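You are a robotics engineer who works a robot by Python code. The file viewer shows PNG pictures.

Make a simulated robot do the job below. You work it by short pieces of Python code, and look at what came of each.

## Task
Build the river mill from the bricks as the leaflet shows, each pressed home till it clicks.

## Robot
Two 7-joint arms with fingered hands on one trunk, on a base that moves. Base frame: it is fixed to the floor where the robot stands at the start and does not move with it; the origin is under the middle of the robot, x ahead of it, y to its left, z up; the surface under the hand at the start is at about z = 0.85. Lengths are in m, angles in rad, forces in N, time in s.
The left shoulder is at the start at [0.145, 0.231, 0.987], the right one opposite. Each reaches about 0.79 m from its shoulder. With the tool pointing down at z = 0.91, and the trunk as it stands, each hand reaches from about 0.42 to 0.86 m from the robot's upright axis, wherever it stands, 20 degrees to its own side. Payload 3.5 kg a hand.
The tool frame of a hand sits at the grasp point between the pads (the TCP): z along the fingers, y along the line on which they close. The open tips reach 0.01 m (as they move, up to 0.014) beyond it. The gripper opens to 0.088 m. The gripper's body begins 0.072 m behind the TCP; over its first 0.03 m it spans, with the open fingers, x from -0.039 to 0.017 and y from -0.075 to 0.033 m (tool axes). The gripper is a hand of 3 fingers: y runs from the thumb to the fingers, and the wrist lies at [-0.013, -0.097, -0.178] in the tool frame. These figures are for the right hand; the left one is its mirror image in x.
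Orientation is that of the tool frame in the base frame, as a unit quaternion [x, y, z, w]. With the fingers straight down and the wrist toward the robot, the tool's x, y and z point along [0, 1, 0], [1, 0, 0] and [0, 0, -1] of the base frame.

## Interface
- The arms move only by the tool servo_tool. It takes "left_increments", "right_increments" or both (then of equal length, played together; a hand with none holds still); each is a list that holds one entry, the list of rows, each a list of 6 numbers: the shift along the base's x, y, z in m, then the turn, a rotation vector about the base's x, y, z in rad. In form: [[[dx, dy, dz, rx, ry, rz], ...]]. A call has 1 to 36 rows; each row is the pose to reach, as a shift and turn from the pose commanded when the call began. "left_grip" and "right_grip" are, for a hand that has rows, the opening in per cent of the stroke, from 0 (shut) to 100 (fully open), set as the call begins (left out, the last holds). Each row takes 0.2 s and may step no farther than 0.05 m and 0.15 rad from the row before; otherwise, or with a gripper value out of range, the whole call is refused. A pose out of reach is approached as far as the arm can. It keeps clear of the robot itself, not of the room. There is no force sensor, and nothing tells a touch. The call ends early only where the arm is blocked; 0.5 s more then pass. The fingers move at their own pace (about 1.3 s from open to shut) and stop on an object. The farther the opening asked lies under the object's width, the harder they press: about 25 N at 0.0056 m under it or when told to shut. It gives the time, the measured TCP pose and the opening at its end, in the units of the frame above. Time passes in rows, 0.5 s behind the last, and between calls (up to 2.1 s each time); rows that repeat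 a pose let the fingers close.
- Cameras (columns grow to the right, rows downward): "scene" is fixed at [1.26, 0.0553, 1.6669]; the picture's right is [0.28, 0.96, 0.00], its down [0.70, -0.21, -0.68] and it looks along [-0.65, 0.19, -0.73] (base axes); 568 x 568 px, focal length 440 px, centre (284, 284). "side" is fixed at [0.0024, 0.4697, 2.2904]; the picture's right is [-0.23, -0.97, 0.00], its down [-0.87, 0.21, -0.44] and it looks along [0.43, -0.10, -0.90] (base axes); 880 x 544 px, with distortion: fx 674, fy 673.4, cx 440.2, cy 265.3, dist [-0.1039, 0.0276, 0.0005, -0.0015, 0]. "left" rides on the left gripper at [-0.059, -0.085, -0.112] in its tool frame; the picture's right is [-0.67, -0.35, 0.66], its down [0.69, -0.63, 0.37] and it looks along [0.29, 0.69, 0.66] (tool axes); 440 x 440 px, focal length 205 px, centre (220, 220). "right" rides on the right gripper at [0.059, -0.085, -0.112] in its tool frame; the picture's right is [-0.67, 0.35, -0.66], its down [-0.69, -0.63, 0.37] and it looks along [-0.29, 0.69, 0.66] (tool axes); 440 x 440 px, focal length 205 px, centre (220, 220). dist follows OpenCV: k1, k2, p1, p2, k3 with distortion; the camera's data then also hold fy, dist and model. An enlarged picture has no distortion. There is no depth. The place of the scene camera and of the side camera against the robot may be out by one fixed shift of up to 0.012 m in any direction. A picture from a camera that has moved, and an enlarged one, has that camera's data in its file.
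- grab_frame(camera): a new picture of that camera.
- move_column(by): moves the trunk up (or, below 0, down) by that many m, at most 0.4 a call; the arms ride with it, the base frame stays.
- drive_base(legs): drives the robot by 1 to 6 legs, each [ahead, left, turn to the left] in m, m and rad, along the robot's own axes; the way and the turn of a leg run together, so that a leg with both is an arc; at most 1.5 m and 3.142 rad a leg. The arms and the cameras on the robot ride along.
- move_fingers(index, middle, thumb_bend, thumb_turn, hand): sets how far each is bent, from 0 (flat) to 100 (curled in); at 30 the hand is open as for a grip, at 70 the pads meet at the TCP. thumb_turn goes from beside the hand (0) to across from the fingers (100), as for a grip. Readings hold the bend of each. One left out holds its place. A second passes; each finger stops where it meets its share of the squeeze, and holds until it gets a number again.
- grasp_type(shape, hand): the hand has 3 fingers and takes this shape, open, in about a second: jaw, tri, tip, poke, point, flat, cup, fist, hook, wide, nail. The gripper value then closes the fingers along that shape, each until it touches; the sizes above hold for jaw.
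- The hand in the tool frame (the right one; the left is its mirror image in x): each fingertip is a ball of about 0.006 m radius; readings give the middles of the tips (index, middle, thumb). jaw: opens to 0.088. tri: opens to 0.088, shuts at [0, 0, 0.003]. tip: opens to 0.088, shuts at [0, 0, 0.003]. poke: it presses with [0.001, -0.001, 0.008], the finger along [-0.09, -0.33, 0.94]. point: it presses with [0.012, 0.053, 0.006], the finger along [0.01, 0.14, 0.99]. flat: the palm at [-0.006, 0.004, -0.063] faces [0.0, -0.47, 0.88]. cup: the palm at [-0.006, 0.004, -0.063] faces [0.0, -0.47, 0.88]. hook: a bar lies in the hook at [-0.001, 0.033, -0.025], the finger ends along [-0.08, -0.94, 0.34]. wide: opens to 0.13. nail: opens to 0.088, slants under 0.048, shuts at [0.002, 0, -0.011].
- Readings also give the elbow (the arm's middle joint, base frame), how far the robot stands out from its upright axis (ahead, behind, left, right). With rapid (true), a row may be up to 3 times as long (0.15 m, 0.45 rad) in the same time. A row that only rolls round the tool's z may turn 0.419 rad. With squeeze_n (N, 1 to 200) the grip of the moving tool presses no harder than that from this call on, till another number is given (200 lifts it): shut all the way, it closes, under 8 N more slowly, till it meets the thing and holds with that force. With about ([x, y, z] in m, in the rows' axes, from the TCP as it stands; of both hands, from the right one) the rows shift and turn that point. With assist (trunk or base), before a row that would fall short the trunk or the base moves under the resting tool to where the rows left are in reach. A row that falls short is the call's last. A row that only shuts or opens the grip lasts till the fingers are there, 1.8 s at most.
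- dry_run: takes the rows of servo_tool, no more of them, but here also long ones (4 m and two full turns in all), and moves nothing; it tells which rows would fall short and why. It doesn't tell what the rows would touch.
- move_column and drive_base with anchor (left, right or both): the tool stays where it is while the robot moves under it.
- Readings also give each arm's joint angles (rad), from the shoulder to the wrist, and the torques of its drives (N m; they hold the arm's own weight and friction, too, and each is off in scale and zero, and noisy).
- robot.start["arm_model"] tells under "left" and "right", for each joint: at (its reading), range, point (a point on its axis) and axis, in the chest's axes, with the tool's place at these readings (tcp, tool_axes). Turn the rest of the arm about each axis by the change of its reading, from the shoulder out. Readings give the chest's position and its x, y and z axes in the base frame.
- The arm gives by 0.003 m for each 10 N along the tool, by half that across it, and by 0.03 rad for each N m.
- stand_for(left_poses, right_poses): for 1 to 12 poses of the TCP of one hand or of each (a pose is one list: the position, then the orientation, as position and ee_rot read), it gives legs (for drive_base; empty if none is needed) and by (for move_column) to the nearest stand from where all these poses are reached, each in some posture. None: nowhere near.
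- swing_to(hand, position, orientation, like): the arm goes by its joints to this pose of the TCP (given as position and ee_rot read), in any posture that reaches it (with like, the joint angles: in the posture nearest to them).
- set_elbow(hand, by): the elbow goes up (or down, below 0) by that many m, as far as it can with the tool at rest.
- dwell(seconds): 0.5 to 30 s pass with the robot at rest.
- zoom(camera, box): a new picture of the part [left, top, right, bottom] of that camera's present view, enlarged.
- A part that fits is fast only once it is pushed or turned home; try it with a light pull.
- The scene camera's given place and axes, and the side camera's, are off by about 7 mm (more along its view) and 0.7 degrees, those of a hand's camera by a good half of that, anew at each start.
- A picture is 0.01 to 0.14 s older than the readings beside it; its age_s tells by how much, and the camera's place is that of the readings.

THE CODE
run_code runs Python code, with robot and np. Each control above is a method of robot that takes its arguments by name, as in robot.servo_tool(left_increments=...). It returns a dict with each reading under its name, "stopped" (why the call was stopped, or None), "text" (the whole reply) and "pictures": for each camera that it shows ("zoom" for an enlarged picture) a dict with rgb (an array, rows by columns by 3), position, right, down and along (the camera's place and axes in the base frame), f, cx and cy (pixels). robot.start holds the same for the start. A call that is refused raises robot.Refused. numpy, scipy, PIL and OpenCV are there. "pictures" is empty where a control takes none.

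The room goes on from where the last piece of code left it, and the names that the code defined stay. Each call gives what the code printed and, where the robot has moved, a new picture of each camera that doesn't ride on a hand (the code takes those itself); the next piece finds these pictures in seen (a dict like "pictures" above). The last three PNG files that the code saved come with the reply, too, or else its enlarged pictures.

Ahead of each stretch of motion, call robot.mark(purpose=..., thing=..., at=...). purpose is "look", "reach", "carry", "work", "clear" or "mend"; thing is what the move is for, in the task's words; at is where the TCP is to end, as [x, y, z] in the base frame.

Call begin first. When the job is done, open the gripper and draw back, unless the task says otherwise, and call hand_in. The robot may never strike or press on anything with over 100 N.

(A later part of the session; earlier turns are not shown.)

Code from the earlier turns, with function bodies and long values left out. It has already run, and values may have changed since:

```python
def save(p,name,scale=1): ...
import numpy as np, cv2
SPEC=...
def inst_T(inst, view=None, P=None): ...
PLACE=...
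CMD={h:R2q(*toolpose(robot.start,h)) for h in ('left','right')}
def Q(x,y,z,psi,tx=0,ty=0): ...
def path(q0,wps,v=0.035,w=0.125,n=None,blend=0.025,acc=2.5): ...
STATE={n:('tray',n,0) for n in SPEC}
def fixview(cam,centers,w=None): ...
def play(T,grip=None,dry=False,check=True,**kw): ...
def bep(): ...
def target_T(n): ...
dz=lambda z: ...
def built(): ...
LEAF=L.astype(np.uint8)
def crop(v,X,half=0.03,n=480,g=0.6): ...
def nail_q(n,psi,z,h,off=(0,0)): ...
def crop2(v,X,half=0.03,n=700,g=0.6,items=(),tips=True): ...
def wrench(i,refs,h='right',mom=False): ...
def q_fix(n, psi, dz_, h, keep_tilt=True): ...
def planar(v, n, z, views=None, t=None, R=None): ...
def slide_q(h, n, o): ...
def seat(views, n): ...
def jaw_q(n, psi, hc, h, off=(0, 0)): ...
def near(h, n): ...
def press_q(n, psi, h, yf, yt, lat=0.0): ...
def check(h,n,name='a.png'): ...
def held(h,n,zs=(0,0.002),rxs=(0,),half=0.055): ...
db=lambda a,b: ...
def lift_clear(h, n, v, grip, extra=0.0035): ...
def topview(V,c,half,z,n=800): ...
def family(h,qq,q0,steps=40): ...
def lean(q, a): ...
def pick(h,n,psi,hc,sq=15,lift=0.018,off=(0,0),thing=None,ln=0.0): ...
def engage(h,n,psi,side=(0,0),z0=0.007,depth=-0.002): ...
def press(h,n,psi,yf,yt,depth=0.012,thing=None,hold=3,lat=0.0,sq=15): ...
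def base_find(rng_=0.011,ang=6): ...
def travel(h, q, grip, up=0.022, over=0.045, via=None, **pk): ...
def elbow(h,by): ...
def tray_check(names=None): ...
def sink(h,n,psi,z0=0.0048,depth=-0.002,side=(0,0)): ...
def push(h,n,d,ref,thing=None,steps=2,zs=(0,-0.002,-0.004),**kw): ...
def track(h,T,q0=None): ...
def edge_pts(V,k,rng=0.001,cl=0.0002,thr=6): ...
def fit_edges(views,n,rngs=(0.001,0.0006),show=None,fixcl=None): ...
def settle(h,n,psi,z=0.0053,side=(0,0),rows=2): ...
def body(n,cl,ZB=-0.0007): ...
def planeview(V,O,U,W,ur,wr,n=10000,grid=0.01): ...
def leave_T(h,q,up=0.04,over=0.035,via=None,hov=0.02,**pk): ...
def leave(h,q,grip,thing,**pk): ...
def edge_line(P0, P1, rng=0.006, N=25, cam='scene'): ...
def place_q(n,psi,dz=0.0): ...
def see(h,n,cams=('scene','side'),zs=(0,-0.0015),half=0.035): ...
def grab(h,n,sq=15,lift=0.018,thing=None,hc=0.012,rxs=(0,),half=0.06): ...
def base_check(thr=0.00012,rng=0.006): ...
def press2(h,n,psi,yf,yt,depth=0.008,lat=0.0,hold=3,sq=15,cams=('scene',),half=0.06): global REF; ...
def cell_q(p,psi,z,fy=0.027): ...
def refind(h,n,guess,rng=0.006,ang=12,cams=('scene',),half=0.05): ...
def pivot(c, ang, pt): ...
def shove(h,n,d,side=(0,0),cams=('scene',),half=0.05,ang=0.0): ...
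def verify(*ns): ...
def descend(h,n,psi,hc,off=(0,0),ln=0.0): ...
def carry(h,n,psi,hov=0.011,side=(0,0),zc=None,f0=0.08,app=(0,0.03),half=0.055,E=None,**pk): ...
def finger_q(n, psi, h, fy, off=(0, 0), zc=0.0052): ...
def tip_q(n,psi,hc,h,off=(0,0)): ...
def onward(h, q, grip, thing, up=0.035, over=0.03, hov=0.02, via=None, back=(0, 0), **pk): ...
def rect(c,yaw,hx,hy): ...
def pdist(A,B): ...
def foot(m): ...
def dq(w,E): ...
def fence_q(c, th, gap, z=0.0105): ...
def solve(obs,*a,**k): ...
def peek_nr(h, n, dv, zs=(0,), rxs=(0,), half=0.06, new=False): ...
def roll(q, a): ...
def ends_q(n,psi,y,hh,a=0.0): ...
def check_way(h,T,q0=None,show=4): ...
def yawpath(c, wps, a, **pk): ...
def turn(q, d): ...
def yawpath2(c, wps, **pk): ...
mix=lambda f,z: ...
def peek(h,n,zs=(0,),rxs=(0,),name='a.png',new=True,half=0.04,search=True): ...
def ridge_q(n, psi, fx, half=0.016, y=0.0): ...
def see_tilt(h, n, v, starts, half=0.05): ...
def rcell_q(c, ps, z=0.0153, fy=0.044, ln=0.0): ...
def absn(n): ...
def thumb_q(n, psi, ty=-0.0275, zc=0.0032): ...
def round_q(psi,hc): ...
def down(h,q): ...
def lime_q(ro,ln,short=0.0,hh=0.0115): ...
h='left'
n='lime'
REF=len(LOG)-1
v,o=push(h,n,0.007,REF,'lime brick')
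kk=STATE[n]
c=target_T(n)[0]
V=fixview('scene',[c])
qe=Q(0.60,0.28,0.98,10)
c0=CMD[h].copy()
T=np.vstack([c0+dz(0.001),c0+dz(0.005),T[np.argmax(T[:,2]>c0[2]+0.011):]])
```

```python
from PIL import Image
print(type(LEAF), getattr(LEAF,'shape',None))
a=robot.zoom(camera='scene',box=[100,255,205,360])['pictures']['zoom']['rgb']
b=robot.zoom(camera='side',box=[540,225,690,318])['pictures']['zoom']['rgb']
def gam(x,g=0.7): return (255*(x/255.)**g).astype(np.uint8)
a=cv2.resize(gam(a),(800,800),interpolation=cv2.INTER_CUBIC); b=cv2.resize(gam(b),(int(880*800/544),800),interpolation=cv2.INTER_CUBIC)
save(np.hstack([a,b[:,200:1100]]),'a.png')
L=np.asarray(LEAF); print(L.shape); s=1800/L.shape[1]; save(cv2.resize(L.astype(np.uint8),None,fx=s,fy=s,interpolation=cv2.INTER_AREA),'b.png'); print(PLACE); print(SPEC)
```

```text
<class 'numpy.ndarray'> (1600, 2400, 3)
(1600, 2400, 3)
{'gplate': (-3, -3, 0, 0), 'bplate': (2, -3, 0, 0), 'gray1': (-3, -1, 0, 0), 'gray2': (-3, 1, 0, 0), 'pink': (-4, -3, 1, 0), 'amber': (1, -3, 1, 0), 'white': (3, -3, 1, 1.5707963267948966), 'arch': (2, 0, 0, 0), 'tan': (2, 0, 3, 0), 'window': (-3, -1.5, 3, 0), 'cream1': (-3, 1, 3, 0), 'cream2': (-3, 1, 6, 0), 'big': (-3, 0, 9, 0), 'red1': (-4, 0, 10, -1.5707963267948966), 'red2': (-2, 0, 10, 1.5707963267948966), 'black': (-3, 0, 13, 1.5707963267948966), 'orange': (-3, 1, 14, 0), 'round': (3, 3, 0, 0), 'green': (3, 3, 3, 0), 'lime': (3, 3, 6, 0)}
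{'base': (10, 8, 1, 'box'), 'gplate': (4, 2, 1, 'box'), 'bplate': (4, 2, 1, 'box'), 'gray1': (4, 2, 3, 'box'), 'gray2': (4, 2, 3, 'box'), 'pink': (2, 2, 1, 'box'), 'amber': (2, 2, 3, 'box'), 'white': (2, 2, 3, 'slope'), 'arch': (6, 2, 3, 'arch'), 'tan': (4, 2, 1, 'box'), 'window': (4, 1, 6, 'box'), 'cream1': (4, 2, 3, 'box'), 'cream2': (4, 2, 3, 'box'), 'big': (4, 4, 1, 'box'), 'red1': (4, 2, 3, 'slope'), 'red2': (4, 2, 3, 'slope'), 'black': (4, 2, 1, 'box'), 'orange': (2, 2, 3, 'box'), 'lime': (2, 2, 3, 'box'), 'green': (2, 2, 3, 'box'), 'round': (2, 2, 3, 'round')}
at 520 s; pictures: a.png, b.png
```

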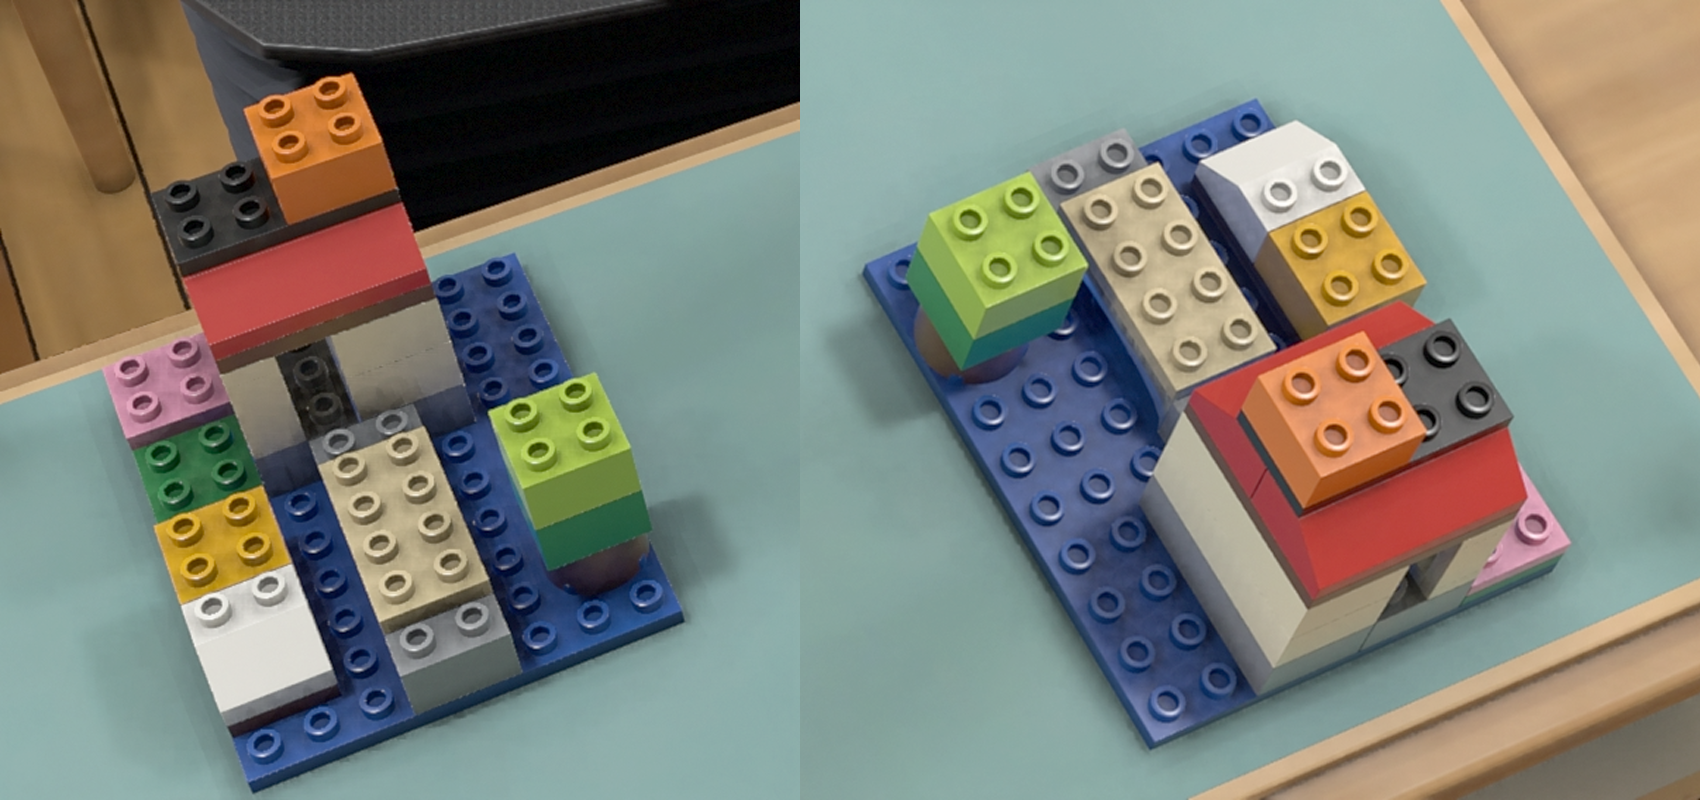

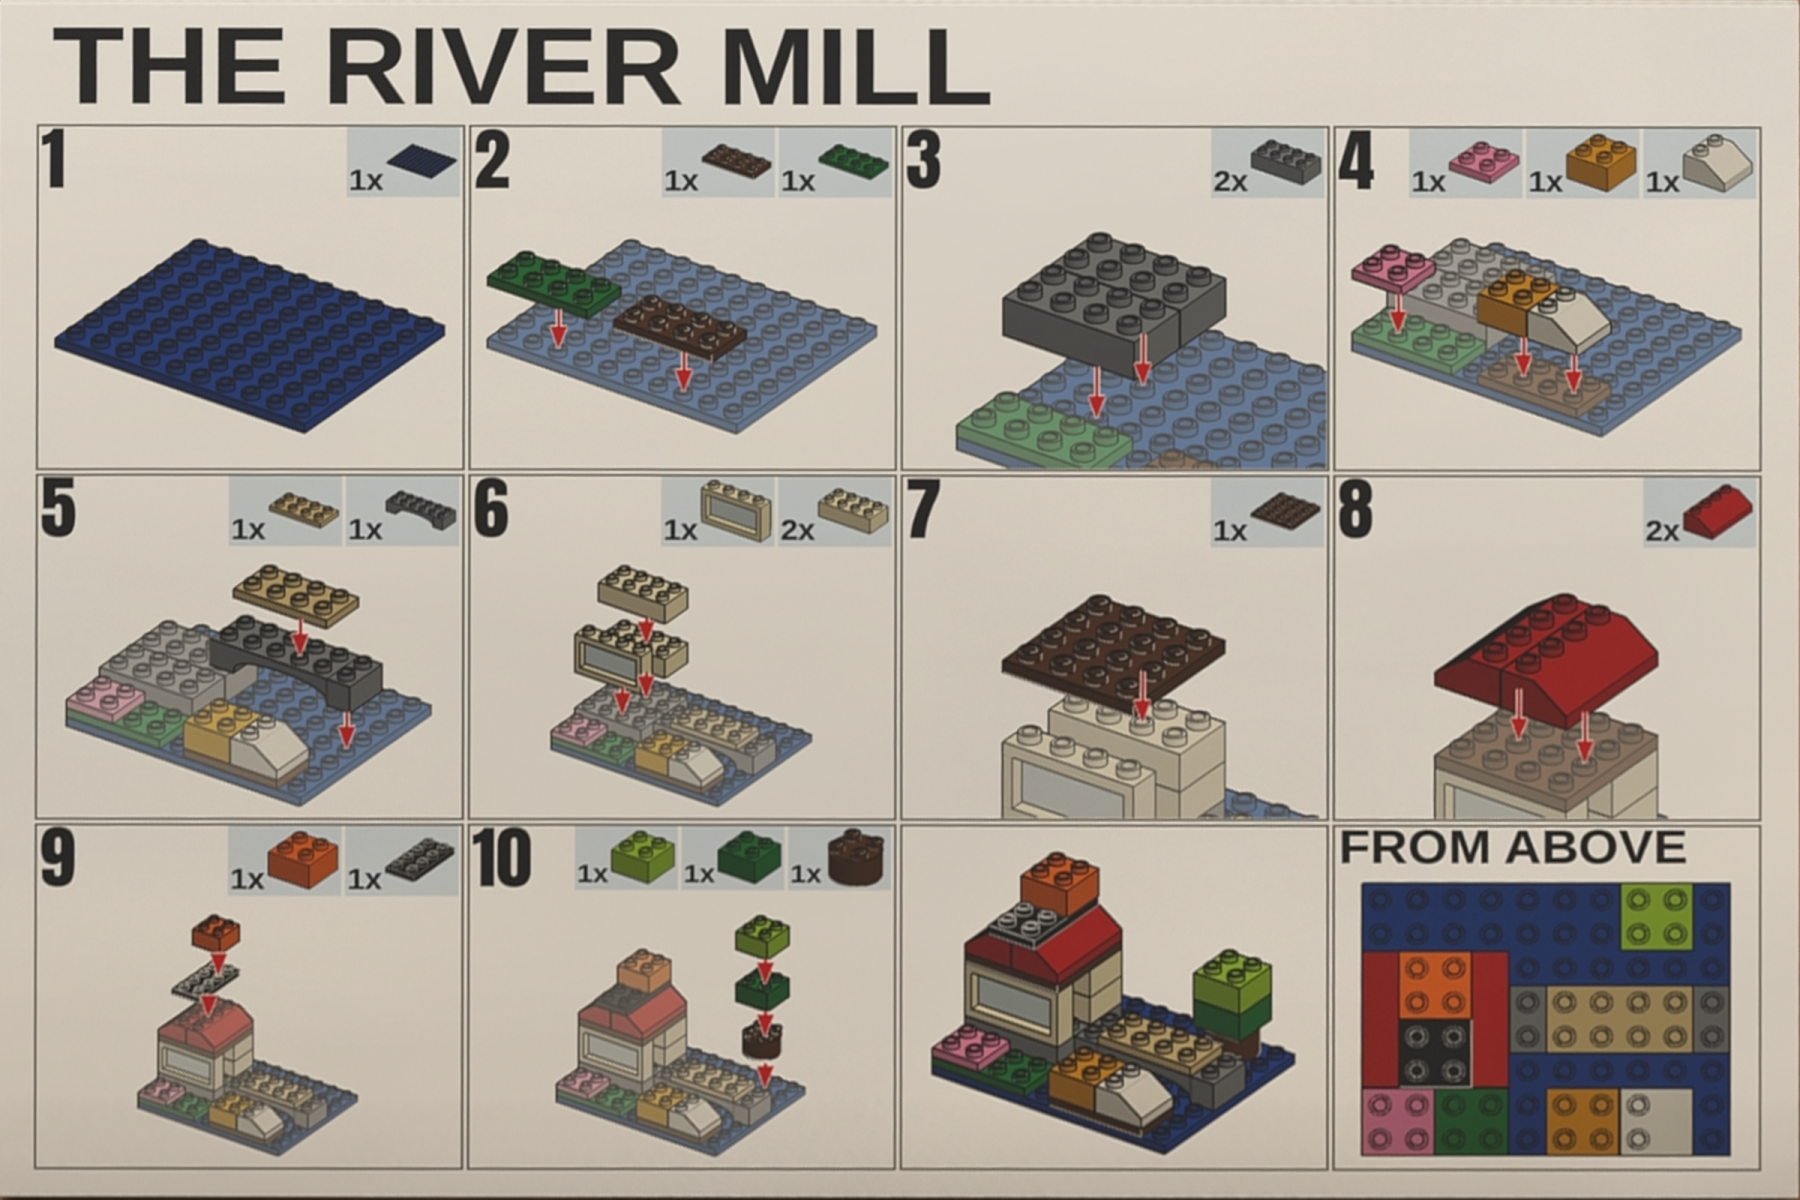

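```python
cen=inst_T(STATE['base'])[0]+[0,0,0.045]; ims=[]
for cam in ('right','left'):
    p=robot.grab_frame(camera=cam)['pictures'][cam]
    d=cen-np.array(p['position']); x,y,z=d@np.array(p['right']),d@np.array(p['down']),d@np.array(p['along'])
    u,w=p['cx']+p['f']*x/z,p['cy']+p['f']*y/z; r=p['f']*0.12/z; print(cam,u,w,r,z)
    if z>0 and -r<u<440+r and -r<w<440+r:
        box=[int(max(0,u-r)),int(max(0,w-r)),int(min(440,u+r)),int(min(440,w+r))]
        im=robot.zoom(camera=cam,box=box)['pictures']['zoom']['rgb']
    else: im=p['rgb']
    ims.append(cv2.resize(gam(im),(800,800),interpolation=cv2.INTER_CUBIC))
save(np.hstack(ims),'a.png')
verify('pink','gplate','arch')
```

```text
right -336.5969535497925 89.19380279022613 276.2798400511644 0.08908359001308995
left 1570.1994645893408 -289.6875064638279 531.0148156480121 0.046348989283783525
base moved mm [0. 0.] deg -0.00 n 59 res 0.4 same
pink seat: z -0.04 +- 0.08 lean [0.13 0.09] res [0.4 0.5 0.3 0.6 0.4]
gplate seat: z -0.01 +- 0.24 lean [0.21 0.04] res [0.4 0.4 0.3 0.3]
arch seat: z -0.01 +- 0.08 lean [-0.04 -0.1 ] res [0.3 0.3 0.8 0.3 0.6 1. ]
at 520 s; pictures: a.png
```

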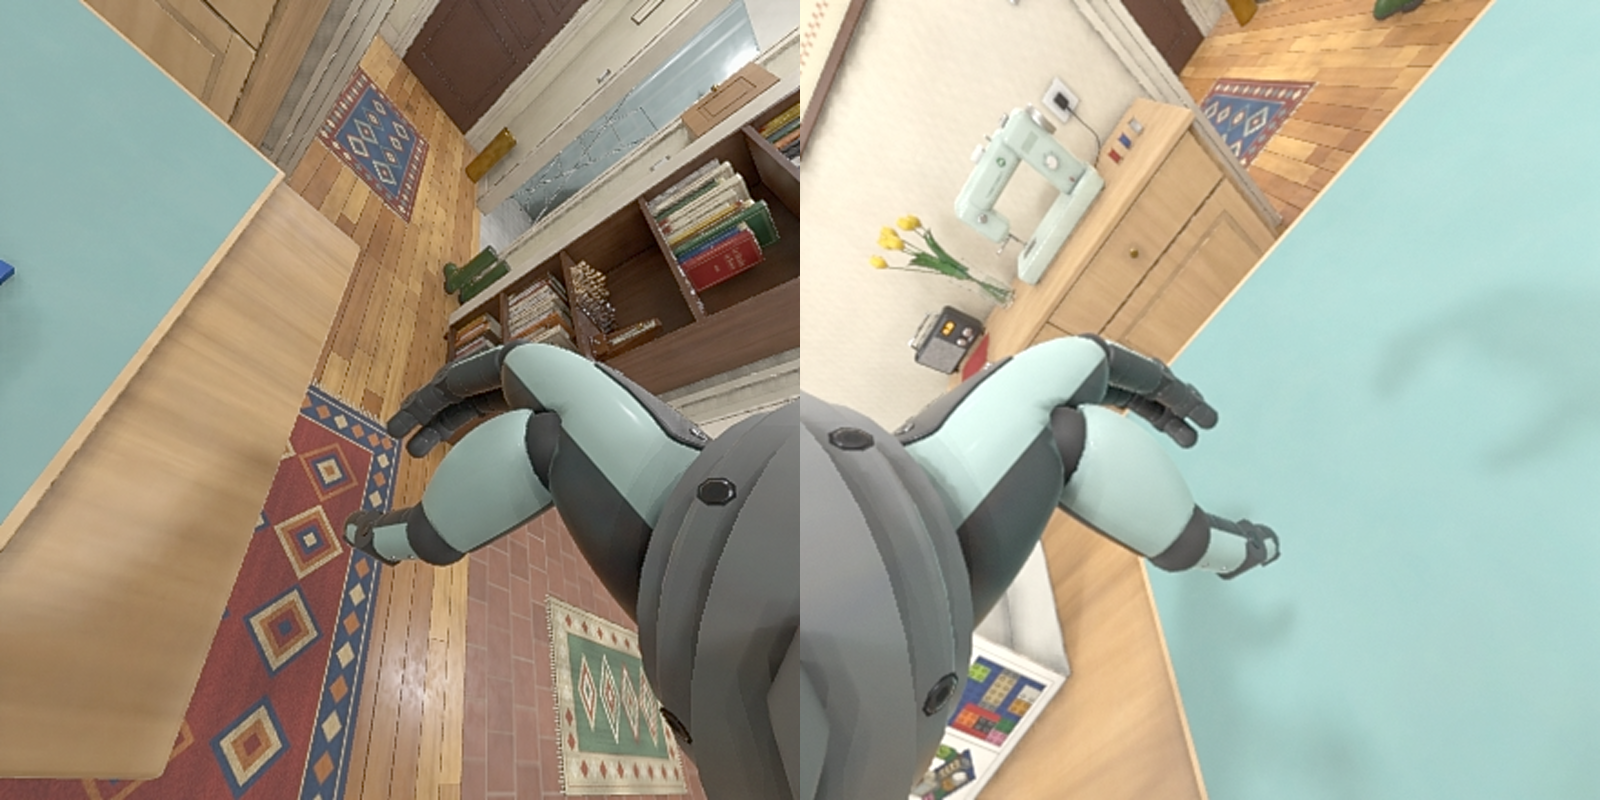

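Request:
hand_in()

```text
Handed in.
```

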